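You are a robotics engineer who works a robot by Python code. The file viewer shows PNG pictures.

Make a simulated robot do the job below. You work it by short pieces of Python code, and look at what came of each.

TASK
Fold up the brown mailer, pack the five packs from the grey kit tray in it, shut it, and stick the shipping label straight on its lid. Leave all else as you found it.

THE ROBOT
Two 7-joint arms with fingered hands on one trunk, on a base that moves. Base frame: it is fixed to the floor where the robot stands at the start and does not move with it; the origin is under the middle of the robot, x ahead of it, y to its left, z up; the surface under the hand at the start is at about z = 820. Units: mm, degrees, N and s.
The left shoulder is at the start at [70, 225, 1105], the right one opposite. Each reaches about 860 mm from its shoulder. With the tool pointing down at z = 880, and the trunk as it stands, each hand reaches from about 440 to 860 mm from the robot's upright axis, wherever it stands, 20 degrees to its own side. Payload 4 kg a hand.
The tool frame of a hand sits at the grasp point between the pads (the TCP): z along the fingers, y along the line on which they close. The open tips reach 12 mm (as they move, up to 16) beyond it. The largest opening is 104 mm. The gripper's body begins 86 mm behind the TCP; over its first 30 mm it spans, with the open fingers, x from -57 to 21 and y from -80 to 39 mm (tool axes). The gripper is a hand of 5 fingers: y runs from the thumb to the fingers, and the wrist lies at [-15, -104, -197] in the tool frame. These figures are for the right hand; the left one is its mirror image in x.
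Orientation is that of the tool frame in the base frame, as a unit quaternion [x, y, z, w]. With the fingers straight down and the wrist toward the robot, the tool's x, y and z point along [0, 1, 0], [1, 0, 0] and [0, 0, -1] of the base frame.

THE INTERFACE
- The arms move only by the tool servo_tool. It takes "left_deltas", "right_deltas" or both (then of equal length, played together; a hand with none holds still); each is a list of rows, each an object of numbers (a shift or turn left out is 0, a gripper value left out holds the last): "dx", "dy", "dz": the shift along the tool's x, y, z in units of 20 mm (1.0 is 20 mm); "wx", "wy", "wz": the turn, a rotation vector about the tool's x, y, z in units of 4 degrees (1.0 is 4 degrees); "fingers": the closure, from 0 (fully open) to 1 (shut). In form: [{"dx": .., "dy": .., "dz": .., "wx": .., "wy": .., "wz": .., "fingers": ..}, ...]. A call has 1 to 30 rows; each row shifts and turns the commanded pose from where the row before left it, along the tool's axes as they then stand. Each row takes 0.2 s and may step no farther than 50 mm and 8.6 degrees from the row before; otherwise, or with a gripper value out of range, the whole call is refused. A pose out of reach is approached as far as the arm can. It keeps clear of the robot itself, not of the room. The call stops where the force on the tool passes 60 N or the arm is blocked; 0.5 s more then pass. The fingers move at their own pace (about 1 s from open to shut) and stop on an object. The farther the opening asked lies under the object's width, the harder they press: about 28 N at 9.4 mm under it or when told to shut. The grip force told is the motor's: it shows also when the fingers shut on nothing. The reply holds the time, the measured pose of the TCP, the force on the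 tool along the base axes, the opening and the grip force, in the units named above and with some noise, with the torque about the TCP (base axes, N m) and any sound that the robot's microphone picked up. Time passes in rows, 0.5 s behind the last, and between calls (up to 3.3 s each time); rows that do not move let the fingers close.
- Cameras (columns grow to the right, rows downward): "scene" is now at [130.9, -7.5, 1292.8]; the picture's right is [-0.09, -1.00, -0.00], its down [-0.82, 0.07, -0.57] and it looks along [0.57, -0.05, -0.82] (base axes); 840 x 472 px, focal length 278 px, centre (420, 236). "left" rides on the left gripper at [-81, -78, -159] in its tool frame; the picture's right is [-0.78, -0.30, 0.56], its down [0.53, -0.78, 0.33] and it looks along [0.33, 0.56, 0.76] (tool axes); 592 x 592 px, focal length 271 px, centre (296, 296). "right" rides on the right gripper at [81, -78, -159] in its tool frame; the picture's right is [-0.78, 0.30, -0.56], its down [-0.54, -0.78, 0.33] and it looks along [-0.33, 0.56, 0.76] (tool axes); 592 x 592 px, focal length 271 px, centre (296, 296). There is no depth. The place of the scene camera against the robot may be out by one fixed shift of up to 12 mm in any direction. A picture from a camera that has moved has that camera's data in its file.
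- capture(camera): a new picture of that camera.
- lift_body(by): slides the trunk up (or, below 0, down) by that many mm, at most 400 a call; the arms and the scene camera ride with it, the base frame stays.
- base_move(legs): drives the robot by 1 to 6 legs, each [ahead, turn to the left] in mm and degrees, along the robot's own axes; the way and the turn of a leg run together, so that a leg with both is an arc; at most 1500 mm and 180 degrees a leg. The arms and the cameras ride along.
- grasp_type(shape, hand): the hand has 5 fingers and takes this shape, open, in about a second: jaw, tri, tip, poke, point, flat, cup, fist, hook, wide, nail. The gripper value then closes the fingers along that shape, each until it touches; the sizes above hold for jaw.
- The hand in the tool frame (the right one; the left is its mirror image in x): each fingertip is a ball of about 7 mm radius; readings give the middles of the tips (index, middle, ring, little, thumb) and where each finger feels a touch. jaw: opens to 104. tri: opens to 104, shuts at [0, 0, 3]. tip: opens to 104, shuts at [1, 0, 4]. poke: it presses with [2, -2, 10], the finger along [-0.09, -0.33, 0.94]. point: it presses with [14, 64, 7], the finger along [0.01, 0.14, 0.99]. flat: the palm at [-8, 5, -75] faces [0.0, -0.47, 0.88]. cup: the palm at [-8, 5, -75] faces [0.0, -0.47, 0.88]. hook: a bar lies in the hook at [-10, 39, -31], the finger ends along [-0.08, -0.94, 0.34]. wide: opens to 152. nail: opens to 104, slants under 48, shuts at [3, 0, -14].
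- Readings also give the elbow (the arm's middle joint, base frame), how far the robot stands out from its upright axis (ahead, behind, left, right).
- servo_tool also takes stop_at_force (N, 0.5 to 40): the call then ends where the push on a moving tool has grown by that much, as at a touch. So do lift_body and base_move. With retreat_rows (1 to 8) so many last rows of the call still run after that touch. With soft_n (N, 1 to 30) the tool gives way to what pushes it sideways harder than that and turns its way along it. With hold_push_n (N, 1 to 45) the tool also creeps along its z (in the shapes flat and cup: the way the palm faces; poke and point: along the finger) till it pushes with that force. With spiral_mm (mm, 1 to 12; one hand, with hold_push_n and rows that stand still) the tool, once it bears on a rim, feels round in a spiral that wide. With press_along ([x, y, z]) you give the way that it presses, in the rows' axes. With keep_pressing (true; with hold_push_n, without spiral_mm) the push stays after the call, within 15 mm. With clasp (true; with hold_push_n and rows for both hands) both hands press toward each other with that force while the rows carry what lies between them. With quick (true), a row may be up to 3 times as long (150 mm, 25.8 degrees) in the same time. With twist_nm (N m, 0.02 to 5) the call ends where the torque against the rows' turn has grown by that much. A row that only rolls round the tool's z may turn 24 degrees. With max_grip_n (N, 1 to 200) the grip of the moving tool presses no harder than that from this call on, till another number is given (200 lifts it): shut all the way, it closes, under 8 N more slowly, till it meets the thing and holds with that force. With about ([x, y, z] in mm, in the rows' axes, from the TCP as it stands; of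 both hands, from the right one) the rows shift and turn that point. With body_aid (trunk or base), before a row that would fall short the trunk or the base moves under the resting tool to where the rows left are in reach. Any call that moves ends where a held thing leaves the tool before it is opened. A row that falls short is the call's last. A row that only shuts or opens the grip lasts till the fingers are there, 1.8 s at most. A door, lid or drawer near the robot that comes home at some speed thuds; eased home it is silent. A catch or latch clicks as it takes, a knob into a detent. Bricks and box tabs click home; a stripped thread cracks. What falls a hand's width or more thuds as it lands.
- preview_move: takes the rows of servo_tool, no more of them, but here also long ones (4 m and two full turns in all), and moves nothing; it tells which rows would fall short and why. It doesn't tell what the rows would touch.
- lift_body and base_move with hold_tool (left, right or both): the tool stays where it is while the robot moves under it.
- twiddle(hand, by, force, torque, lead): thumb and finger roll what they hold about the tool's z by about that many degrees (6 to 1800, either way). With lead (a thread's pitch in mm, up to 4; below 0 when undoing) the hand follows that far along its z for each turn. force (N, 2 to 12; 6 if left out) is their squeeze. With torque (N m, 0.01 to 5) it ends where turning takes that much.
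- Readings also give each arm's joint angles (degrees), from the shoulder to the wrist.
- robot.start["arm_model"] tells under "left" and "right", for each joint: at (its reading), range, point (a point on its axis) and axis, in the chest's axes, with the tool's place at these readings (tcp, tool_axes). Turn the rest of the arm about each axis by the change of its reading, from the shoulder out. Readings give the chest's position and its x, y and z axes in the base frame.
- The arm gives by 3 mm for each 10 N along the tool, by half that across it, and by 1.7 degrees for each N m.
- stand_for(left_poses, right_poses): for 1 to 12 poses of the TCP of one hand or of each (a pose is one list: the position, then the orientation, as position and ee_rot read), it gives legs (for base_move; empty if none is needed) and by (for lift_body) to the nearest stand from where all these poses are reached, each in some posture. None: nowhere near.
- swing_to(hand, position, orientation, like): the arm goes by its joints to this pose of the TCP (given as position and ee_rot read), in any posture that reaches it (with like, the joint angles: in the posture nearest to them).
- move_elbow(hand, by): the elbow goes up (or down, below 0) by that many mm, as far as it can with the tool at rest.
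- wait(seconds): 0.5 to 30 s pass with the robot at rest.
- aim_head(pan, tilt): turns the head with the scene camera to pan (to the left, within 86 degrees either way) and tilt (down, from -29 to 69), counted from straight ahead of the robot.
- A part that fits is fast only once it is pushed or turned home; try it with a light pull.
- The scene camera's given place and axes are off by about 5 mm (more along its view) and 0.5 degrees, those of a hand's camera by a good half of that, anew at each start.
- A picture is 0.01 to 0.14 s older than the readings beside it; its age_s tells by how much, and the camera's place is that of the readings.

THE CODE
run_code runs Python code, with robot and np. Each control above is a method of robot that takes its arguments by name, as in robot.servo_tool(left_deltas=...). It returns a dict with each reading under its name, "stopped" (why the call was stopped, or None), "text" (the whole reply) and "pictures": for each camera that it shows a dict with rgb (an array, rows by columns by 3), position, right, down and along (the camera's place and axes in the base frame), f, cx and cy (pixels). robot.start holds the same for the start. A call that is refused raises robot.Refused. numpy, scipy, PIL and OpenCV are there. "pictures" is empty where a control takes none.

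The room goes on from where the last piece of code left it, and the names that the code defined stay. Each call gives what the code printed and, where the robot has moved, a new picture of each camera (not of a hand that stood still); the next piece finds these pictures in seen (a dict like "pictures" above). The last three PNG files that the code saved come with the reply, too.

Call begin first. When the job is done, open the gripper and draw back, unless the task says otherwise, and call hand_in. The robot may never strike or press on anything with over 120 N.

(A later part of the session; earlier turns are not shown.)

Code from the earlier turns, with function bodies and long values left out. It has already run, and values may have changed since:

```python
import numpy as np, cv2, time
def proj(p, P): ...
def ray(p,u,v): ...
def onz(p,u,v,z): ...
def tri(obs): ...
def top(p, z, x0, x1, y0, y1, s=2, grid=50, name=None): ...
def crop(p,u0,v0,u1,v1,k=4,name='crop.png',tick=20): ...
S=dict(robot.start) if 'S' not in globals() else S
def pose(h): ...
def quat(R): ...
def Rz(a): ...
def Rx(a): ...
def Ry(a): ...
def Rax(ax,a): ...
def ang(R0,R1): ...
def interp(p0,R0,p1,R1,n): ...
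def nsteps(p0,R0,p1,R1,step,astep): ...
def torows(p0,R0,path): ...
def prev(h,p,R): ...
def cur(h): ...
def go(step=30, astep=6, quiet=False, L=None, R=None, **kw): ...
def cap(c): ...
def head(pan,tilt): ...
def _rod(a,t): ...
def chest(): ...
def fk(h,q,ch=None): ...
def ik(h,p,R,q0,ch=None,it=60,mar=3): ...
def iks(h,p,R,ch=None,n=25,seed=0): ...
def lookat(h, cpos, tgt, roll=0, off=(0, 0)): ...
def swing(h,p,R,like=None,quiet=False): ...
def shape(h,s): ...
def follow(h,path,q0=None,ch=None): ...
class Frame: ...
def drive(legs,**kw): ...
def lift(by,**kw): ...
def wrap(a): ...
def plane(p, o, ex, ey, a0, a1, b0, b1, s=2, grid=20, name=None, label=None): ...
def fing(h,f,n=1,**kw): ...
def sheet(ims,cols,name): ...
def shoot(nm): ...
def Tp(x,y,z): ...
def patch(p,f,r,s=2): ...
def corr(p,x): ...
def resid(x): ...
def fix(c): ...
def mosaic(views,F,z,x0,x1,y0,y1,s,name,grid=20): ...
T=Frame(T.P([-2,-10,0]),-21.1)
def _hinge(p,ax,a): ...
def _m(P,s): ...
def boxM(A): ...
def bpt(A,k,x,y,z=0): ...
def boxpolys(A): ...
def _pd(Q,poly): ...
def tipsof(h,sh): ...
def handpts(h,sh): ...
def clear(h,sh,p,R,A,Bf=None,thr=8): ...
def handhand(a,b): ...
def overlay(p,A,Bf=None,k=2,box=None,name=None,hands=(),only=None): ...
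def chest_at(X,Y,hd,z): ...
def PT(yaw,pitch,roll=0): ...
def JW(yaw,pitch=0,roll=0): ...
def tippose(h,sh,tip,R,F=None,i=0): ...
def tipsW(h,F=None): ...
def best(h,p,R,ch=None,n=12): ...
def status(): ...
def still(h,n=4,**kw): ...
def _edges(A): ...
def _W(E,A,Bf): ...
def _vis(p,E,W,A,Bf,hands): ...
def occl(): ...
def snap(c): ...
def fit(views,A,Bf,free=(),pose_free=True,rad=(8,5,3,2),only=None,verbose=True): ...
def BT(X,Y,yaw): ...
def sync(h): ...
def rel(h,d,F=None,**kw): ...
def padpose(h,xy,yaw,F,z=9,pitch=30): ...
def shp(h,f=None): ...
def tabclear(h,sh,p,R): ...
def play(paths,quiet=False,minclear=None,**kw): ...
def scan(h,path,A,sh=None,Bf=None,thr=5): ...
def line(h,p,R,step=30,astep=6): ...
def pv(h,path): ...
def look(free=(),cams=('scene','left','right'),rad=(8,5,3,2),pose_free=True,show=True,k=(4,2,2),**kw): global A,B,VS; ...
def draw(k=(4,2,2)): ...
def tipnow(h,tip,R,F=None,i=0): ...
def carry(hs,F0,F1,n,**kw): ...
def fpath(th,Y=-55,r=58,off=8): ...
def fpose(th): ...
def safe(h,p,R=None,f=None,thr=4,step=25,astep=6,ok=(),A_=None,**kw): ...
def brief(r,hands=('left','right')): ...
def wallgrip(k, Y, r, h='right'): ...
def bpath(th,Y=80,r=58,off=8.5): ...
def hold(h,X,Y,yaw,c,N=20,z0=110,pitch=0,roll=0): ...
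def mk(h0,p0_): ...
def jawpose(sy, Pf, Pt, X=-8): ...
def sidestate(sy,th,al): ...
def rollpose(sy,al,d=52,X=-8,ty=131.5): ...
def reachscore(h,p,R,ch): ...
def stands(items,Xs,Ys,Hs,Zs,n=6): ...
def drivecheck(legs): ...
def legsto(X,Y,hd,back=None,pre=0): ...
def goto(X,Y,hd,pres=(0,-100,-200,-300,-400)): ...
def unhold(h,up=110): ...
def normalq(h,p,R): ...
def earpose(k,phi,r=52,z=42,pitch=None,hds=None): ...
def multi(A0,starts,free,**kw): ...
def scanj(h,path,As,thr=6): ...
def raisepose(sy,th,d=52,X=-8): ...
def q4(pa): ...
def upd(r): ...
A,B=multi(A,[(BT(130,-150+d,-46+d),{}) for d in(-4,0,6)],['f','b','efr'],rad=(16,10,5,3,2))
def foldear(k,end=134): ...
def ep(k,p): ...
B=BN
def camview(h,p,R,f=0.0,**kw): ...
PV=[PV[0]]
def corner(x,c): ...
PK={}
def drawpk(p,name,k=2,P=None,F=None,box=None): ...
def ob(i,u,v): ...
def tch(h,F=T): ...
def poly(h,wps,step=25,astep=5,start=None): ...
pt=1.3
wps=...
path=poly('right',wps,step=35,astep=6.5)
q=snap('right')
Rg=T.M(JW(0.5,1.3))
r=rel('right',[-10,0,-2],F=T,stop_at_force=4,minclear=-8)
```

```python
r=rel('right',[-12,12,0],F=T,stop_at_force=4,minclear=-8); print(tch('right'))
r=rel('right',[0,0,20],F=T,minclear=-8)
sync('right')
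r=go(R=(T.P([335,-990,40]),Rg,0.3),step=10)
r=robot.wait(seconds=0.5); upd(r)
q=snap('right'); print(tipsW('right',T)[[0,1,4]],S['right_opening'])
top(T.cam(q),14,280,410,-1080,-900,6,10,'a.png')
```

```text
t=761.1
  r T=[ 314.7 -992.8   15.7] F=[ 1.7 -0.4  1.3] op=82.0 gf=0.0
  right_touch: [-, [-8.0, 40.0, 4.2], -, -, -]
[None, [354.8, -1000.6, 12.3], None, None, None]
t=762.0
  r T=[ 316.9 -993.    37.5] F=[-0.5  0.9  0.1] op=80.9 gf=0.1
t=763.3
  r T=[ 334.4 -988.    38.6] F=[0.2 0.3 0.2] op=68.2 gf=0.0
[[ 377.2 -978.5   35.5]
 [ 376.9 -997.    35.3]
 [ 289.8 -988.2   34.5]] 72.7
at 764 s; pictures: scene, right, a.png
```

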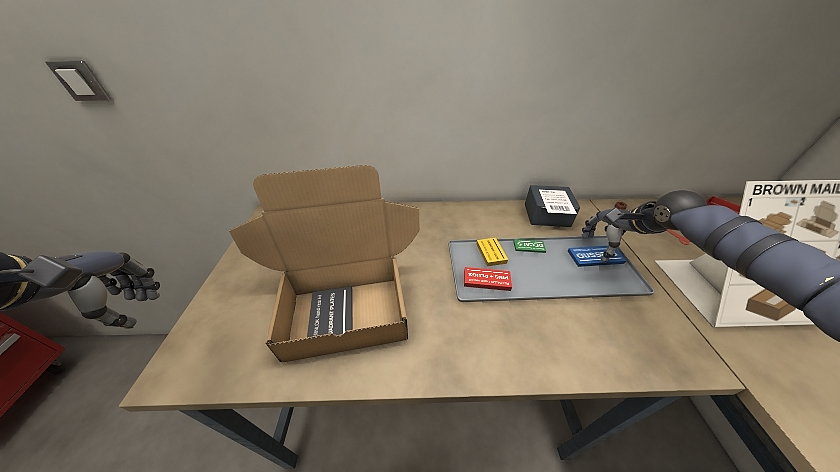

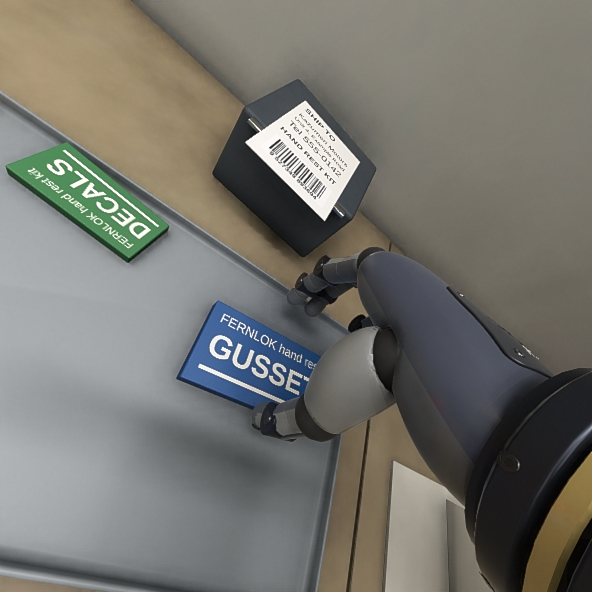

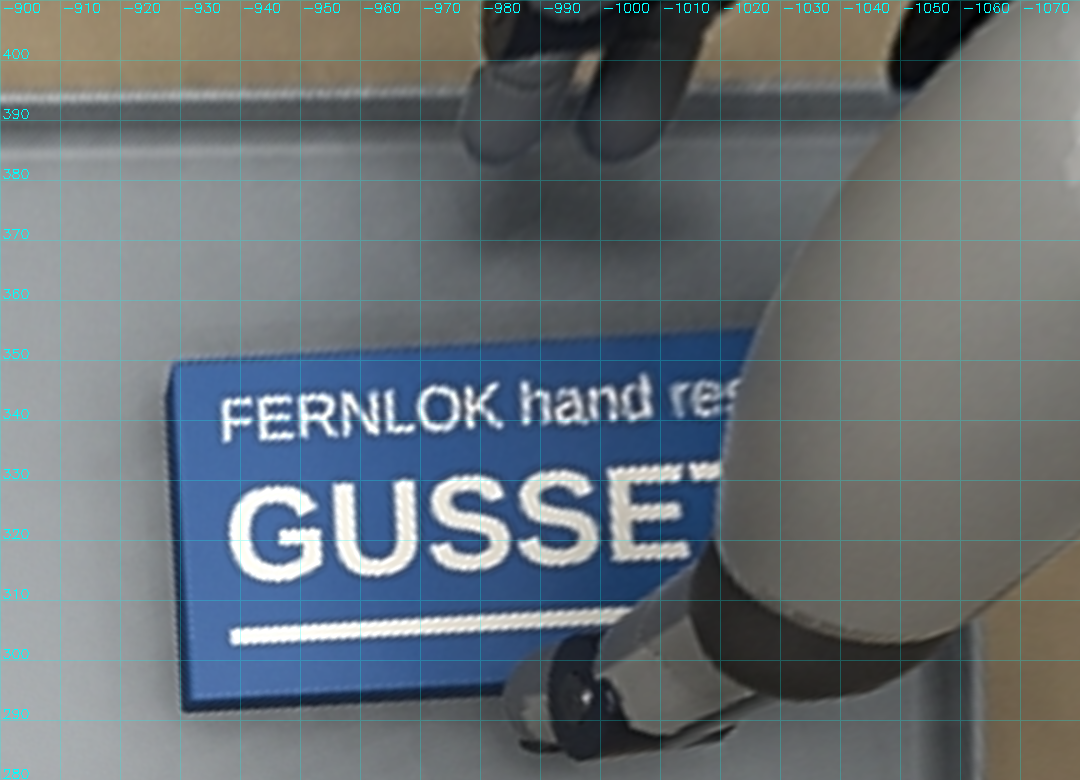

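```python
def settle(h,p,R,f=None,tol=1.0,n=2,**kw):
    # go to pose and correct the tracking error
    tgt=p.copy()
    for i in range(n):
        a=(tgt,R) if f is None else (tgt,R,f)
        r=go(quiet=True,step=12,**{('L' if h=='left' else 'R'):a},**kw)
        e=p-pose(h)[0]
        if np.linalg.norm(e)<tol or r['stopped']: break
        tgt=tgt+e*0.8
    return r
def pick(cx,cy,yaw,f,pt=1.3,N=18,zt=30,h='right'):
    Rg=T.M(JW(yaw,pt))
    settle(h,T.P([cx,cy,zt]),Rg,f)
    print('hover',T.ip(pose(h)[0]),S[h+'_opening'])
    r=rel(h,[0,0,16-zt],F=T,stop_at_force=2.5,minclear=-8); print(tch(h))
    if r['stopped']: return False
    r=rel(h,[0,0,-6],F=T,stop_at_force=2.0,minclear=-8); print(tch(h))
    r=fing(h,1.0,3,max_grip_n=N,minclear=-8); print(tch(h))
    z0=T.ip(pose(h)[0])
    r=rel(h,[0,0,15],F=T,minclear=-8,quiet=True)
    r=robot.wait(seconds=1.0); upd(r); print('grip at',z0,S[h+'_mean force'],S[h+'_ft_torque'],S[h+'_opening'],S.get(h+'_touch'))
    return True
pick(325.4,-992.4,3.3,0.3)
```

```text
hover [ 323.7 -993.2   28.5] 72.8
t=765.9
  r T=[ 324.1 -993.2   15.6] F=[-0.1 -0.   1.3] op=72.8 gf=0.0
  right_touch: [-, -, -, -, [4.4, -50.3, 11.2]]
[None, None, None, None, [273.9, -991.6, 3.2]]
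t=766.8 STOP stopped in row 1 (right hand): the force on the tool changed by as much as was asked; the 
  r T=[ 324.3 -993.1   15.4] F=[0.3 0.3 0.3] op=73.4 gf=0.1
  right_touch: [-, -, -, -, [2.7, -50.4, 10.9]]
[None, None, None, None, [274.1, -993.1, 3.4]]
t=769.6
  r T=[ 324.3 -993.2   15.6] F=[-0.3 -0.1  1.2] op=50.9 gf=18.5
  right_touch: [[9.6, 28.4, 3.9], [-9.4, 28.8, 2.3], -, -, [0.4, -31.3, 3.8]]
[[352.2, -982.1, 12.3], [353.6, -1001.0, 13.9], None, None, [293.1, -994.5, 11.1]]
grip at [ 324.3 -993.2   15.6] [-0.03, -0.09, -2.5] [0.03, 0.0, 0.01] 50.5 [[8.7, 27.6, 3.9], [-9.0, 29.3, 3.8], None, None, [-0.5, -30.5, 3.1]]
at 771 s; pictures: scene, right
```

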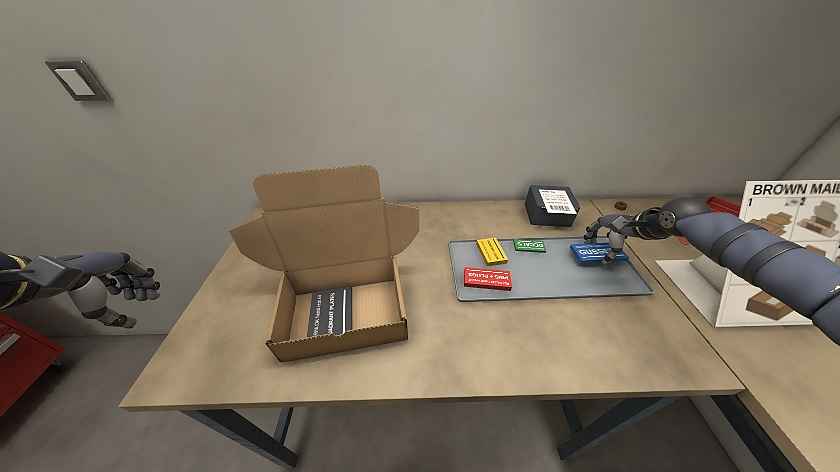

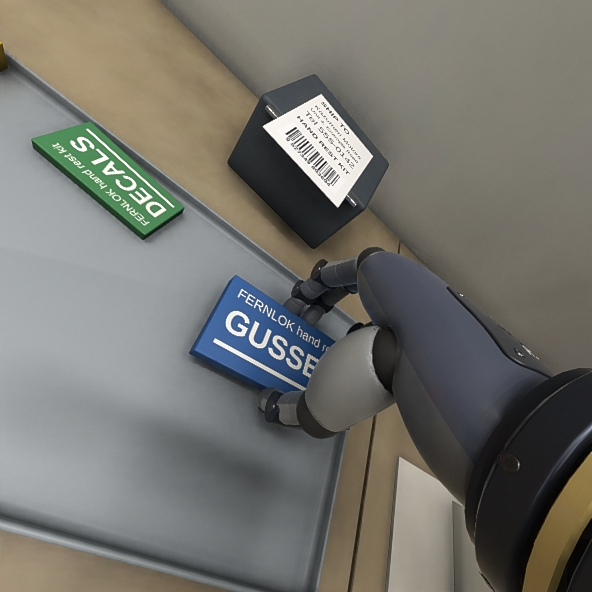

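```python
print(shp('right',0.45))
for Y_ in (-55,-58,-62):
    print(Y_,clear('right',shp('right',0.42),B.P([6,Y_,15]),B.M(JW(90,1.3)),A,B,thr=15))
sync('right')
wps=[(T.P([310,-980,60]),T.M(JW(3,pt))),(T.P([190,-720,65]),T.M(JW(50,pt))),(B.P([-15,-225,115]),B.M(JW(90,pt))),(B.P([-5,-57,115]),B.M(JW(90,pt)))]
path=poly('right',wps,step=28,astep=5.5); print(len(path))
pv('right',wps+[(B.P([5,-57,14]),B.M(JW(90,pt)))])
r=play({'right':path},minclear=-8)
r=robot.wait(seconds=0.5); upd(r); status()
print(B.ip(pose('right')[0]),S['right_opening'],S['right_mean force'])
look(free=[],show=False,rad=(4,3,2))
q=snap('right'); top(B.cam(q),B.ip(pose('right')[0])[2]-1.5,-100,100,-130,20,5,10,'a.png')
```

```text
0.45
-55 [('floor', 'thumbT', 3), ('rr', 'thumb1', 14), ('ir', 'thumb1', 13), ('table', 'thumbT', 4)]
-58 [('floor', 'thumbT', 3), ('ebr', 'thumbT', 15), ('rr', 'thumb1', 11), ('ir', 'thumb1', 10), ('table', 'thumbT', 4)]
-62 [('floor', 'thumbT', 3), ('efr', 'thumb1', 13), ('ebr', 'thumbT', 11), ('sr', 'thumb1', 13), ('rr', 'thumb1', 7), ('ir', 'thumb1', 6), ('table', 'thumbT', 4)]
29
preview right OK
t=778.8
  r T=[ 167.4 -425.4  113.1] F=[ 1.   0.2 -2.3] op=50.5 gf=18.1
  right_touch: [[8.8, 27.5, 3.6], [-9.1, 29.2, 3.4], -, -, [0.2, -29.2, 3.0]]
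robot T [-317.6 -521. ] -1.1 chest z 1162.6
  left T [ 83.3 -91.4 171.1] q [88.4, 106.6, -82.7, 130.2, 74.3, -62.5, 34.1] el [-307.7   30.5  344.4] jaw
  right T [ 167.3 -425.2  113. ] q [77.5, 13.1, -78.6, 84.2, 97.8, -64.6, -34.8] el [  64.6 -811.8  272.9] tri
[ -7.1 -58.8 113. ] 49.8 [-0.02, 0.03, -2.35]
fit T [ 165.9 -367.1] yaw 9.4 {} n 556 inl 0.71
at 779 s; pictures: scene, right, a.png
```

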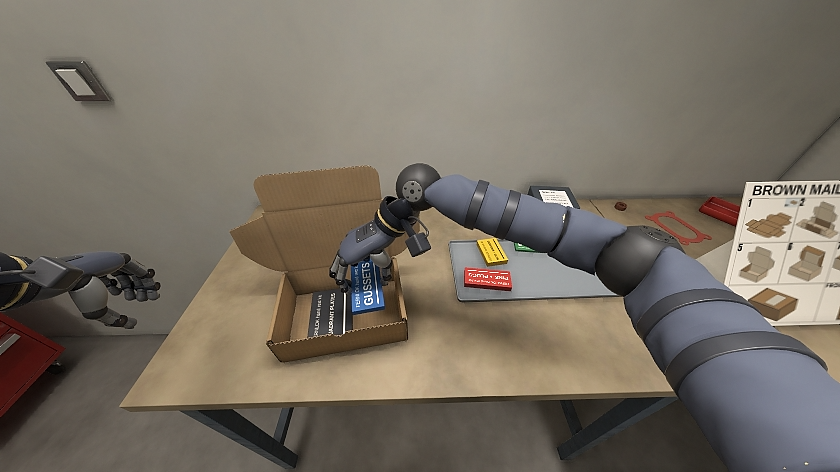

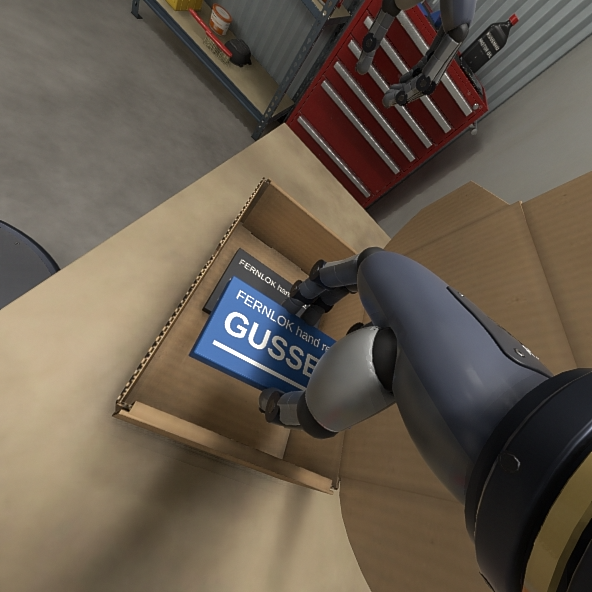

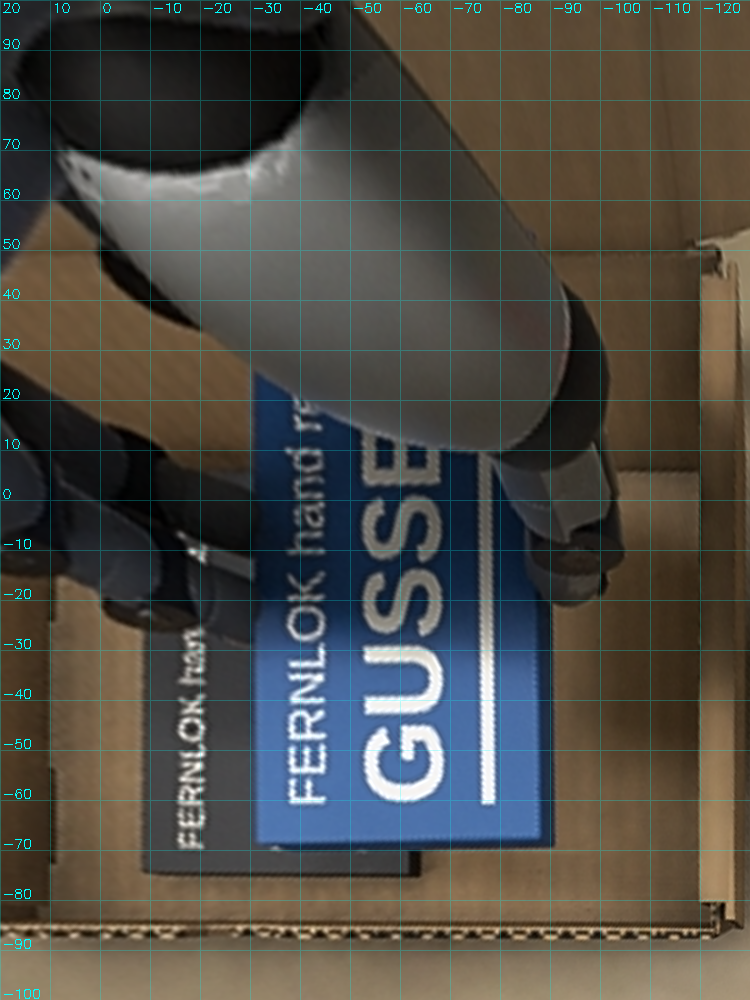

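```python
Rp=B.M(JW(90.5,1.3))
settle('right',B.P([4,-60,100]),Rp)
r=rel('right',[0,0,-72],F=B,stop_at_force=3); print(B.ip(pose('right')[0]))
if not r['stopped']:
    r=rel('right',[0,0,-16],F=B,stop_at_force=2.5,minclear=-8); print(B.ip(pose('right')[0]))
r=robot.wait(seconds=0.5); upd(r); print(S['right_mean force'],tch('right',B))
```

```text
t=783.9
  r T=[ 180.3 -423.3   27.8] F=[-0.7 -0.1 -2.7] op=49.0 gf=18.2
  right_touch: [[9.0, 28.2, 4.3], [-8.9, 29.1, 4.5], -, -, [1.5, -28.9, 2.6]]
[  5.  -57.8  27.8]
t=785.4 STOP stopped in row 1 (right hand): the force on the tool changed by as much as was asked; the 
  r T=[ 180.9 -423.4   14.6] F=[-0.5  0.2 -1.2] op=48.8 gf=17.6
  right_touch: [[9.8, 28.0, 3.8], [-9.1, 29.5, 4.1], -, -, [0.9, -30.0, 2.3]]
[  5.7 -58.   14.6]
[-0.29, 0.19, -0.89] [[-3.2, -28.8, 11.0], [14.6, -28.9, 11.0], None, None, [6.1, -87.2, 11.2]]
at 786 s; pictures: scene, right
```

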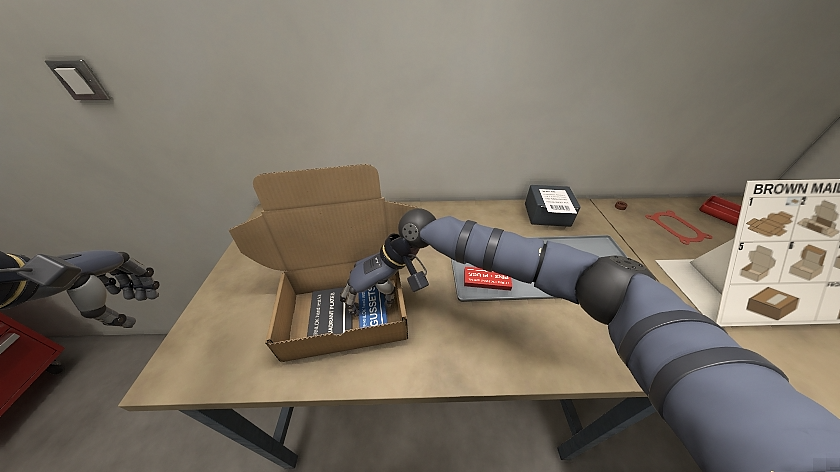

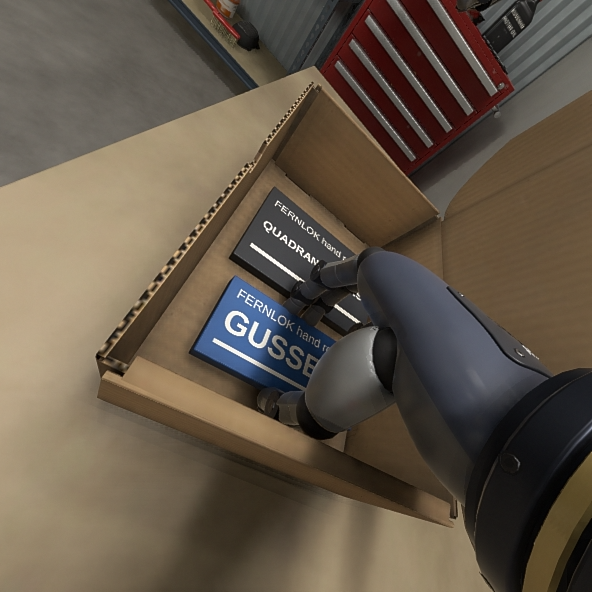

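```python
r=fing('right',0.42,2,minclear=-8); print(S['right_opening'],tch('right',B))
for i in range(3):
    z=B.ip(pose('right')[0])[2]
    if z>45: break
    r=rel('right',[0,0,50-z],F=B,minclear=-8,stop_at_force=4)
sync('right')
x=PK['red']
wps=[(B.P([-5,-57,115]),B.M(JW(90,1.3)),0.36),(B.P([-15,-225,115]),B.M(JW(90,1.3)),0.36),(T.P([x[0]-20,x[1],90]),T.M(JW(x[2]+10,1.3)),0.36),(T.P([x[0],x[1]+3,50]),T.M(JW(x[2],1.3)),0.36)]
path=poly('right',wps,step=35,astep=6.5); print(len(path))
print(scan('right',path,A,thr=15))
pv('right',[w[:2] for w in wps])
r=play({'right':path})
r=robot.wait(seconds=0.5); upd(r); status()
print(tipsW('right',T)[[0,1,4]],S['right_opening'])
del PK['blue']
q=snap('right'); drawpk(q,'a.png',2)
top(T.cam(q),17,190,410,-790,-600,5,10,'b.png')
```

```text
t=787.0
  r T=[ 181.2 -424.6   14.3] F=[ 0.  -0.5  0.6] op=62.2 gf=0.0
  right_touch: [-, [-8.9, 46.5, 4.4], -, -, -]
62.2 [None, [14.4, -12.6, 10.9], None, None, None]
t=789.1
  r T=[ 180.3 -424.6   49.8] F=[-1.2  0.1 -0.6] op=60.9 gf=0.1
25
{'sr': ('thumbT', 15, 0), 'rr': ('thumbT', 8, 0), 'ir': ('thumbT', 8, 0)}
preview right OK
t=795.0
  r T=[ 256.9 -689.8   52.5] F=[ 0.1  1.1 -0.6] op=65.8 gf=0.0
robot T [-317.6 -521. ] -1.1 chest z 1158.7
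  left T [ 83.4 -91.  171.8] q [88.7, 106.5, -82.1, 130.1, 74.9, -63.2, 33.9] el [-309.8   28.1  341.7] jaw
  right T [ 256.9 -689.8   52.9] q [69.8, 41.7, -80.7, 107.2, 37.3, -78.6, 75.4] el [  -9.7 -953.9  250.8] tri
[[ 298.7 -686.7   50.4]
 [ 295.5 -704.3   49.9]
 [ 215.9 -684.2   48.5]] 65.8
at 795 s; pictures: scene, right, a.png, b.png
```

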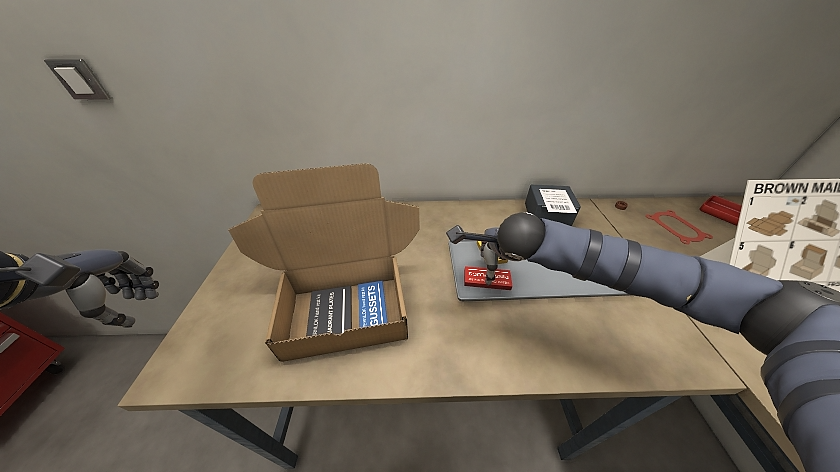

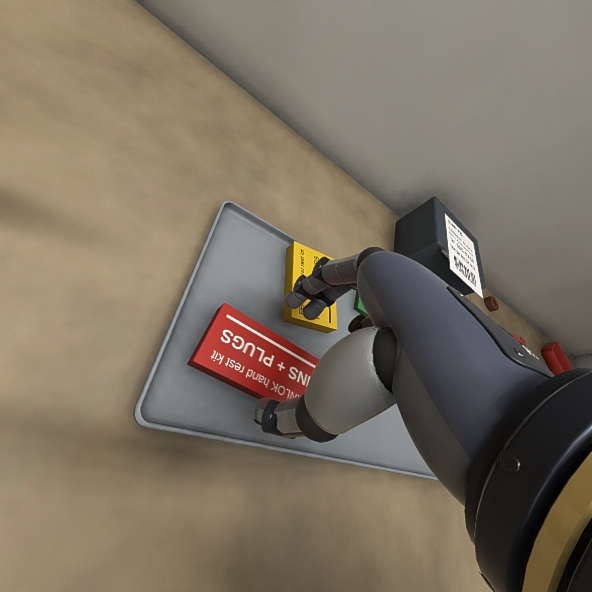

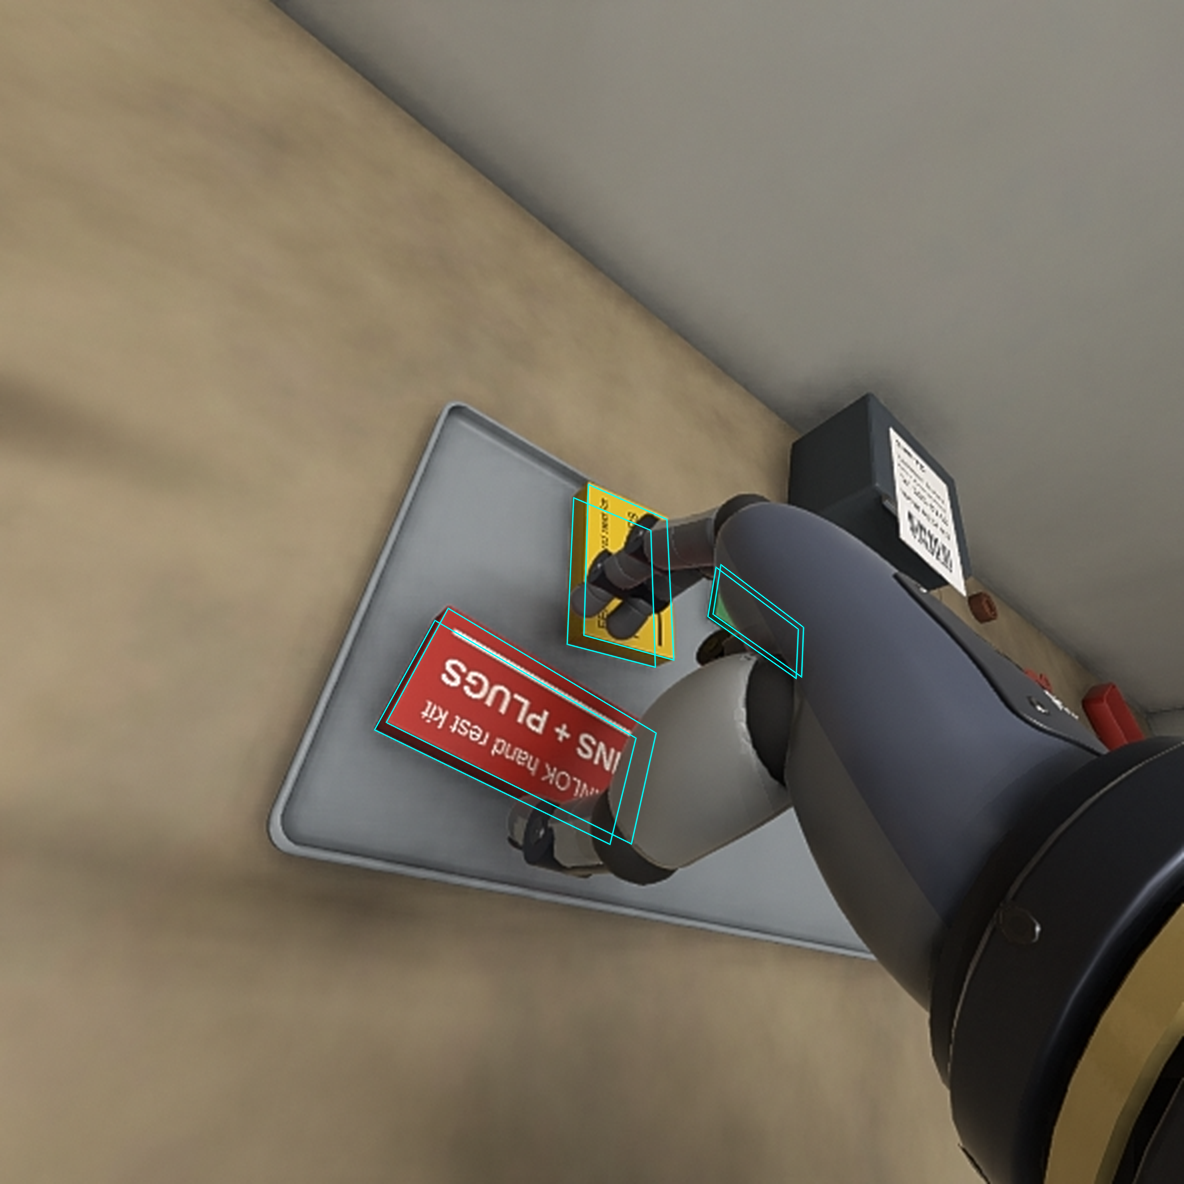

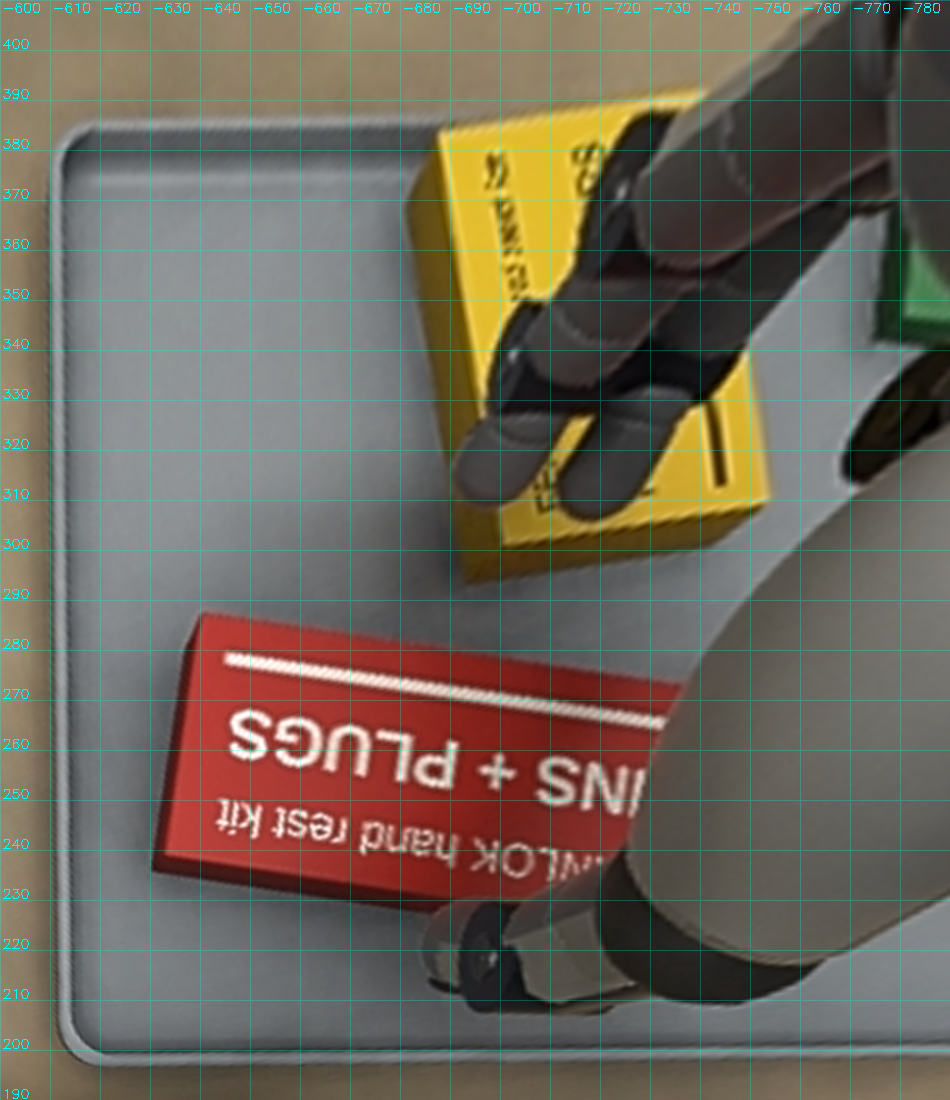

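```python
x=PK['yellow']; c=np.array([346.5,-722.5,0])+Rz(9.2)@np.array([-10,0,0])
sync('right')
wps=[(T.P([290,-705,75]),T.M(JW(30,1.3)),0.3),(T.P([c[0],c[1],60]),T.M(JW(99.2,1.3)),0.3)]
path=poly('right',wps,step=35,astep=6.5); print(len(path))
fo=follow('right',path); print(fo[0],fo[1],fo[2],T.ip(fo[3][3]))
pv('right',[w[:2] for w in wps]+[(T.P([c[0],c[1],14]),T.M(JW(99.2,1.3)))])
print(clear('right',0.3,B.P([14,30,24]),B.M(JW(90,1.3)),A,B,thr=20))
```

```text
17
0.48767987498818255 25.63806083740058 [ 78.6  19.1 -73.6  27.6 112.1 -88.9 -94.6] [  59.  -843.5  280.5]
preview right OK
[('floor', 'thumbT', 12), ('b', 'little1', 15), ('lid', 'palm', 12), ('tuck', 'wrist', 18), ('il', 'middle1', 17), ('table', 'thumbT', 13)]
at 796 s; pictures: scene
```

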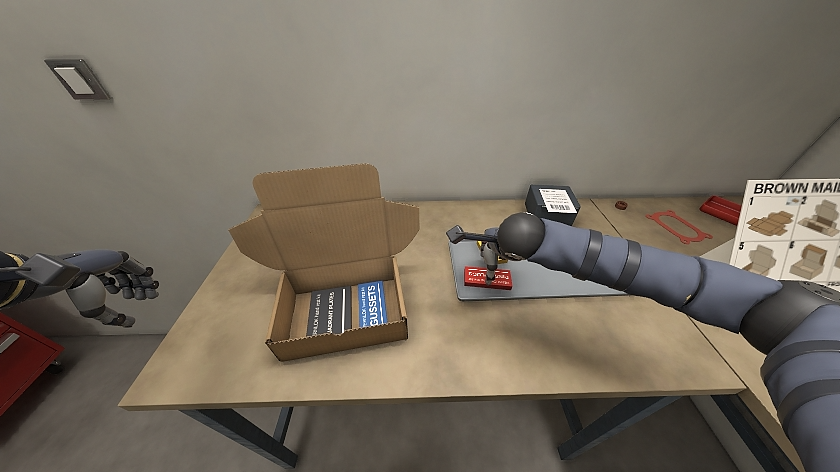

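```python
r=play({'right':path})
r=robot.wait(seconds=0.5); upd(r); status()
print(tipsW('right',T)[[0,1,4]],S['right_opening'])
q=snap('right'); top(T.cam(q),17,240,410,-890,-660,5,10,'b.png')
```

```text
t=800.0
  r T=[ 333.9 -722.8   58. ] F=[ 0.6 -0.3  0. ] op=72.2 gf=0.1
robot T [-317.6 -521. ] -1.1 chest z 1159.1
  left T [ 82.5 -91.5 171.3] q [88.6, 106.5, -82.3, 130.1, 74.8, -63.0, 34.0] el [-309.3   26.6  344.4] jaw
  right T [ 334.1 -722.7   58. ] q [77.9, 19.1, -71.6, 27.9, 110.2, -89.3, -94.4] el [  58.8 -846.1  275.1] tri
[[ 318.1 -680.6   54.5]
 [ 336.1 -678.5   53.9]
 [ 341.5 -766.3   54.6]] 72.2
at 801 s; pictures: scene, right, b.png
```

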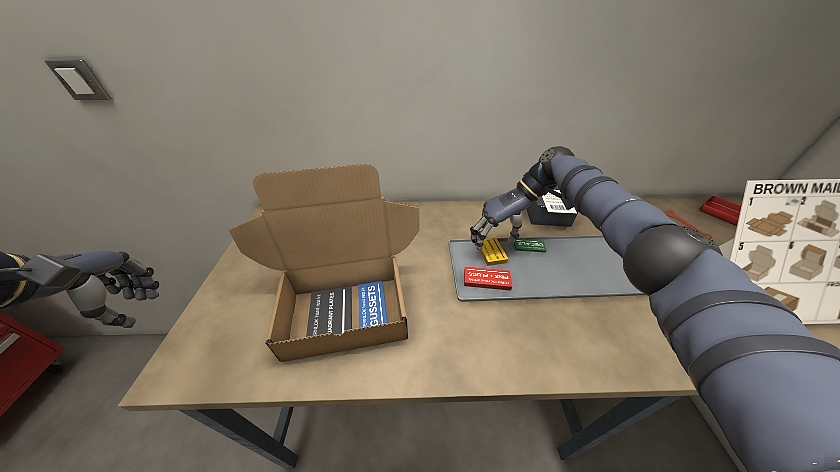

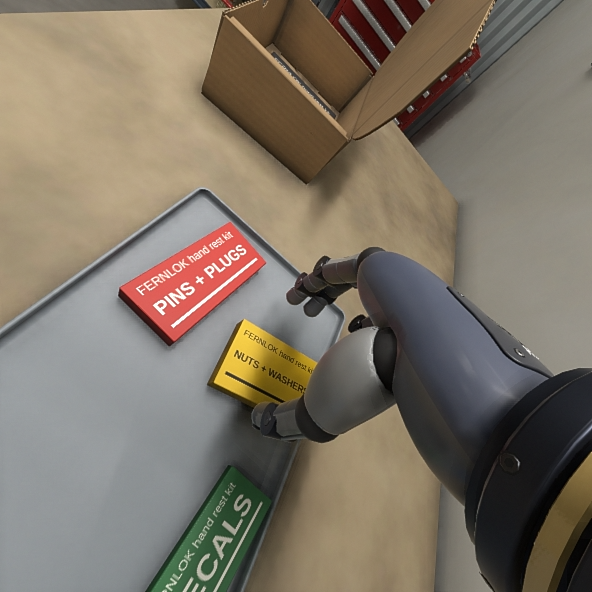

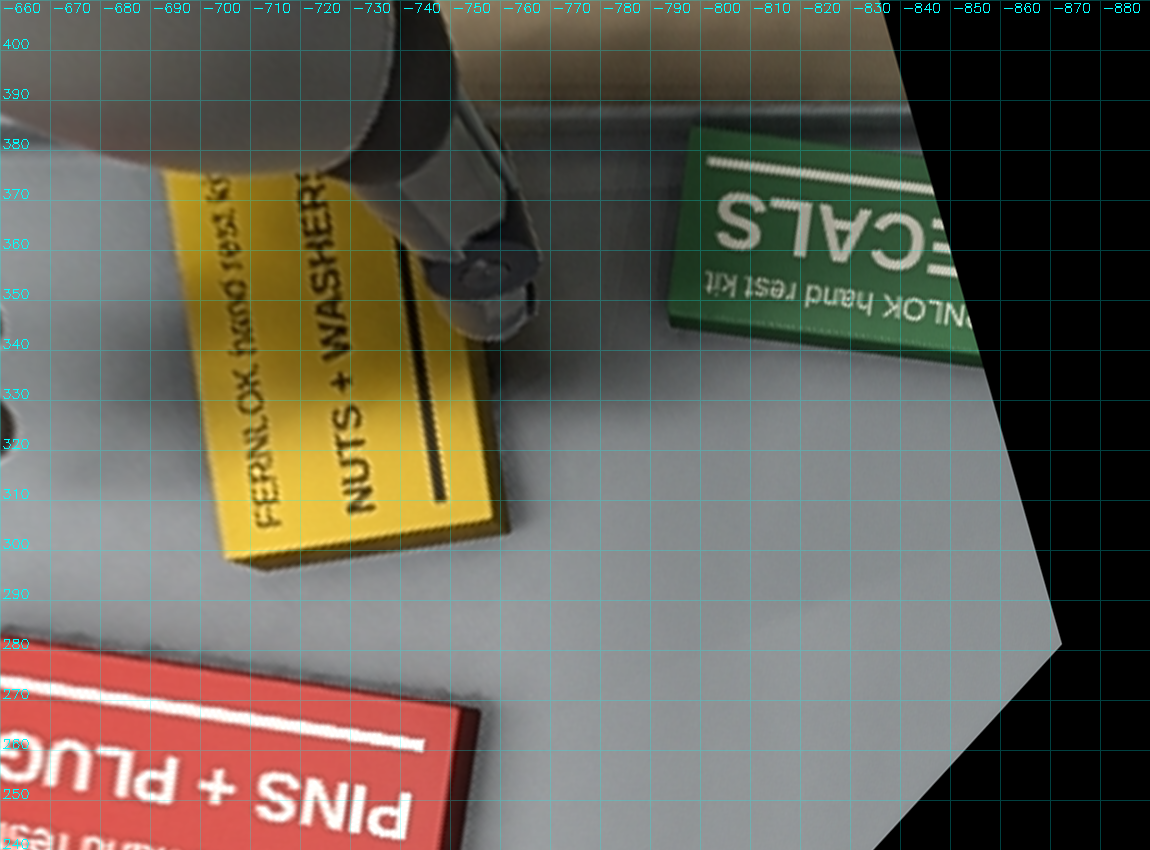

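```python
sync('right')
pick(334.5,-725.8,99.2,0.3,zt=34)
```

```text
hover [ 334.9 -725.6   35.2] 72.2
t=803.3
  r T=[ 334.9 -725.    16.3] F=[ 1.1 -0.   0.7] op=72.2 gf=0.1
[None, [336.2, -677.6, 13.0], None, None, None]
t=804.3 STOP stopped in row 1 (right hand): the force on the tool changed by as much as was asked; the 
  r T=[ 334.3 -724.8   15.6] F=[ 0.3 -0.1 -0.7] op=72.2 gf=0.0
[None, [335.6, -677.4, 12.1], None, None, None]
t=806.3
  r T=[ 334.8 -725.    15.8] F=[-0.1 -0.3  1.1] op=47.1 gf=18.3
  right_touch: [[8.8, 25.8, 3.7], [-9.5, 25.9, 4.2], -, -, [0.9, -30.4, 3.6]]
[[322.0, -700.9, 12.6], [340.0, -697.8, 12.1], None, None, [338.9, -755.1, 11.6]]
grip at [ 334.8 -725.    15.8] [-0.15, -0.39, -0.83] [-0.03, 0.02, -0.01] 46.3 [[9.1, 26.3, 4.0], [-8.7, 26.4, 3.7], None, None, [-0.7, -29.5, 2.8]]
at 808 s; pictures: scene, right
```

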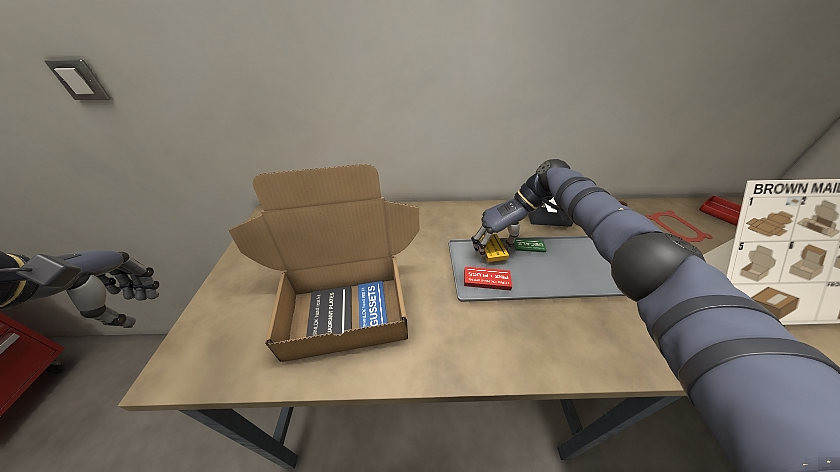

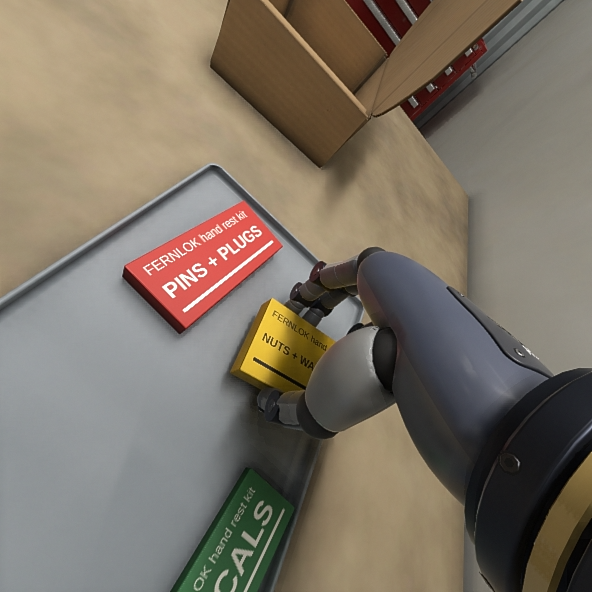

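```python
def place(Xb,Yb,zc,fopen,via,yaw=90,pt=1.3,h='right'):
    sync(h)
    Rp=B.M(JW(yaw,pt))
    wps=via+[(B.P([-15,-225,118]),Rp),(B.P([min(Xb,-5),Yb,118]),Rp)]
    path=poly(h,wps,step=28,astep=5.5)
    sc=scan(h,path,A,thr=10); print('scan',sc)
    pv(h,wps+[(B.P([Xb,Yb,zc]),Rp)])
    o0=S[h+'_opening']
    r=play({h:path},minclear=-8)
    if r['stopped'] or abs(S[h+'_opening']-o0)>6: print('!!'); return False
    settle(h,B.P([Xb,Yb,103]),Rp)
    r=rel(h,[0,0,zc+10-103],F=B,stop_at_force=3); print(B.ip(pose(h)[0]))
    if r['stopped']: print('early stop'); return False
    r=rel(h,[0,0,-15],F=B,stop_at_force=2.0,minclear=-8); print(B.ip(pose(h)[0]))
    r=robot.wait(seconds=0.5); upd(r); print(S[h+'_mean force'],tch(h,B))
    return True
def letgo(fopen,h='right',ztop=115):
    r=fing(h,fopen,2,minclear=-8); print(S[h+'_opening'],tch(h,B))
    for i in range(3):
        z=B.ip(pose(h)[0])[2]
        if z>ztop-8: break
        r=rel(h,[0,0,ztop-z],F=B,minclear=-8,stop_at_force=4)
    sync(h)
place(13,31,24.5,0.38,[(T.P([320,-725,65]),T.M(JW(99.2,1.3))),(T.P([200,-680,80]),T.M(JW(99.2,1.3)))])
```

```text
scan {}
preview right OK
t=813.4
  r T=[ 154.4 -338.9  120.1] F=[-0.9 -0.  -1.4] op=46.1 gf=18.1
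  right_touch: [[8.9, 25.7, 4.4], [-8.9, 26.0, 3.4], -, -, [0.7, -28.8, 3.6]]
t=818.0
  r T=[ 176.  -335.9   34.6] F=[ 0.2 -0.2 -1. ] op=45.9 gf=18.0
  right_touch: [[8.5, 26.4, 4.2], [-8.7, 25.9, 3.6], -, -, [0.4, -28.2, 2.7]]
[15.1 29.2 34.6]
t=819.3 STOP stopped in row 1 (right hand): the force on the tool changed by as much as was asked; the 
  r T=[ 175.7 -334.6   24.4] F=[ 0.6 -1.   0.5] op=45.3 gf=17.7
  right_touch: [[8.7, 25.8, 3.7], [-9.1, 26.1, 3.7], -, -, [0.2, -29.0, 3.0]]
[15.  30.5 24.4]
[-0.61, -0.28, 0.73] [[6.2, 57.2, 21.5], [24.6, 56.1, 21.2], None, None, [15.5, 1.5, 20.0]]
at 820 s; pictures: scene, right
```

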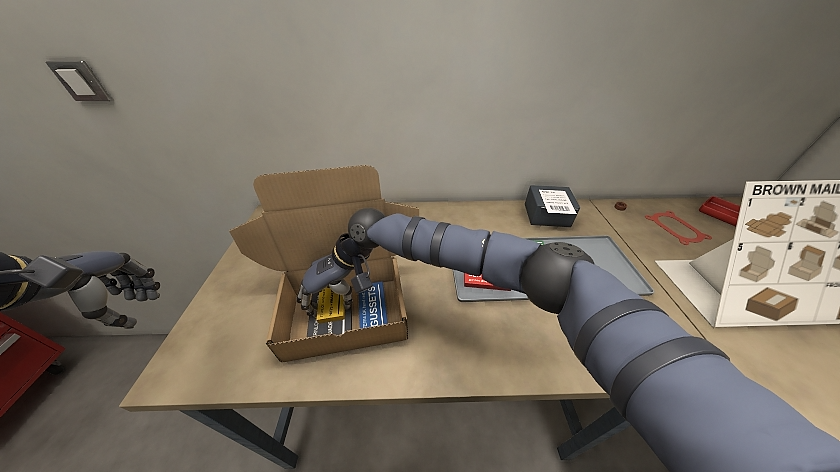

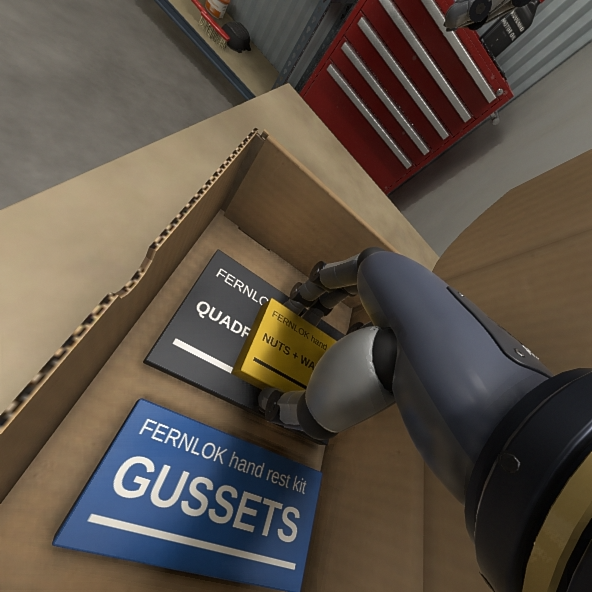

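```python
letgo(0.36)
del PK['yellow']
iv=len(PV)-1; print(iv)
LB={}
for nm,o in [('FL',[ob(2,332,389),ob(iv,439,326),ob(0,607,422),ob(5,771,431)]),('FR',[ob(2,466,500),ob(iv,594,468),ob(0,686,497),ob(5,863,528)]),('BR',[ob(2,561,392),ob(iv,675,352),ob(0,725,413),ob(5,876,419)]),('BL',[ob(2,463,294),ob(iv,567,235),ob(0,659,345),ob(5,803,334)]),
   ('dFLb',[ob(2,317,411),ob(iv,390,372),ob(0,552,432),ob(5,667,446)]),('dFRb',[ob(2,474,543),ob(iv,567,531)]),('dBL',[ob(2,458,255),ob(iv,554,192),ob(0,651,316),ob(5,785,295)]),('dBR',[ob(2,598,397),ob(iv,709,361),ob(0,746,420)]),('dFL',[ob(2,342,329),ob(iv,441,255)]),('barL',[ob(2,347,350),ob(iv,450,281)]),('barR',[ob(2,507,485),ob(iv,632,455)])]:
    r_=tri(o); P_=r_[0] if isinstance(r_,tuple) else r_; LB[nm]=T.ip(P_); print(nm,LB[nm],[np.round(np.array(proj(a[0],P_)[:2])-a[1:],1).tolist() for a in o])
```

```text
t=821.2
  r T=[ 175.9 -334.4   24.1] F=[-0.1 -0.   0.4] op=67.6 gf=0.0
67.6 [[6.3, 57.3, 21.3], [24.7, 56.2, 21.0], None, None, [15.6, 1.6, 19.7]]
t=825.2
  r T=[ 175.8 -332.1  113.3] F=[ 0.7  0.7 -0.3] op=67.4 gf=0.0
6
FL [ 432.4 -886.1   70.3] [[0.0, 0.0], [-0.1, 0.4], [0.1, -1.0], [-0.1, 1.0]]
FR [ 423.5 -962.2   70.8] [[-0.1, -0.2], [-0.0, 1.1], [0.1, -0.7], [0.1, 0.3]]
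BR [ 534.4 -976.6   71.8] [[0.2, -1.0], [-0.2, 0.1], [-0.2, 0.7], [0.2, -0.1]]
BL [ 544.8 -900.4   71.3] [[-0.1, -0.1], [-0.4, 0.2], [0.5, 0.3], [-0.2, -0.4]]
dFLb [ 468.2 -870.4   -1.2] [[-0.3, 0.2], [0.3, 0.6], [0.0, -0.2], [0.1, -0.5]]
dFRb [ 452.9 -986.4   -1.5] [[-0.1, -0.4], [0.1, 0.4]]
dBL [ 572.9 -883.7   69.1] [[-0.4, -0.2], [0.5, 0.7], [-0.2, -0.4], [0.2, 0.1]]
dBR [ 550.  -998.3   73.3] [[-0.5, -0.1], [0.5, 1.0], [0.1, -0.6]]
dFL [ 466.9 -870.3   69.7] [[-0.6, -0.7], [0.7, 0.9]]
barL [ 457.2 -878.7   70.4] [[-0.3, -0.4], [0.4, 0.5]]
barR [ 448.8 -976.3   68.8] [[-0.1, -0.2], [0.1, 0.3]]
at 826 s; pictures: scene, right
```

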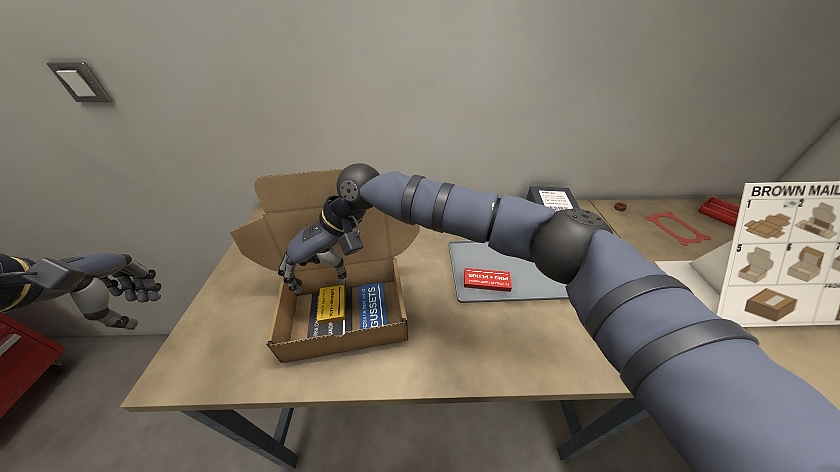

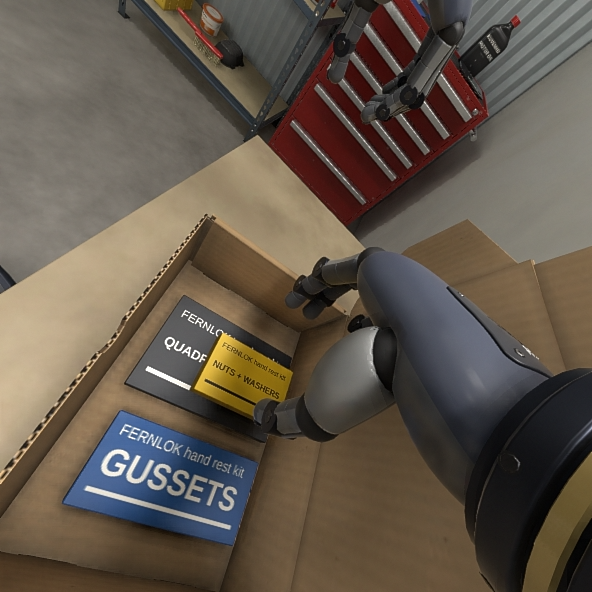

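```python
x=PK['red']
wps=[(B.P([-10,20,120]),B.M(JW(90,1.3)),0.36),(B.P([-15,-225,118]),B.M(JW(90,1.3)),0.36),(T.P([x[0]-20,x[1],90]),T.M(JW(x[2]+10,1.3)),0.36),(T.P([x[0],x[1],50]),T.M(JW(x[2],1.3)),0.36)]
path=poly('right',wps,step=35,astep=6.5); print(len(path))
print(scan('right',path,A,thr=12))
pv('right',[w[:2] for w in wps])
r=play({'right':path})
sync('right')
pick(255,-691.5,-8.7,0.36,zt=34)
```

```text
27
{}
preview right OK
t=831.7
  r T=[ 253.8 -696.7   48.9] F=[ 0.1  0.6 -1.2] op=67.4 gf=0.0
hover [ 255.5 -691.9   34.8] 67.4
t=834.8
  r T=[ 254.  -690.9   15.9] F=[ 0.3  0.1 -0.3] op=67.4 gf=0.1
[[281.7, -686.3, 13.1], [277.7, -704.3, 12.7], None, None, [225.2, -686.8, 11.5]]
t=835.8 STOP stopped in row 1 (right hand): the force on the tool changed by as much as was asked; the 
  r T=[ 252.5 -689.9   15.3] F=[-0.8 -0.4  0.3] op=67.1 gf=0.0
  right_touch: [-, -, -, -, [4.2, -46.7, 10.8]]
[None, None, None, None, [207.3, -678.4, 3.4]]
t=838.0
  r T=[ 252.5 -689.9   15.3] F=[-0.1  0.1  1. ] op=41.5 gf=17.9
  right_touch: [[9.2, 22.1, 3.9], [-9.0, 22.7, 2.7], -, -, [0.3, -28.3, 3.2]]
[[275.8, -684.3, 12.0], [273.6, -702.3, 13.1], None, None, [224.7, -685.2, 11.4]]
grip at [ 252.5 -689.9   15.3] [-0.15, -0.23, -0.46] [-0.04, 0.01, 0.03] 41.8 [[8.8, 22.2, 3.7], [-9.1, 22.1, 3.2], None, None, [0.2, -27.3, 3.7]]
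at 840 s; pictures: scene, right
```

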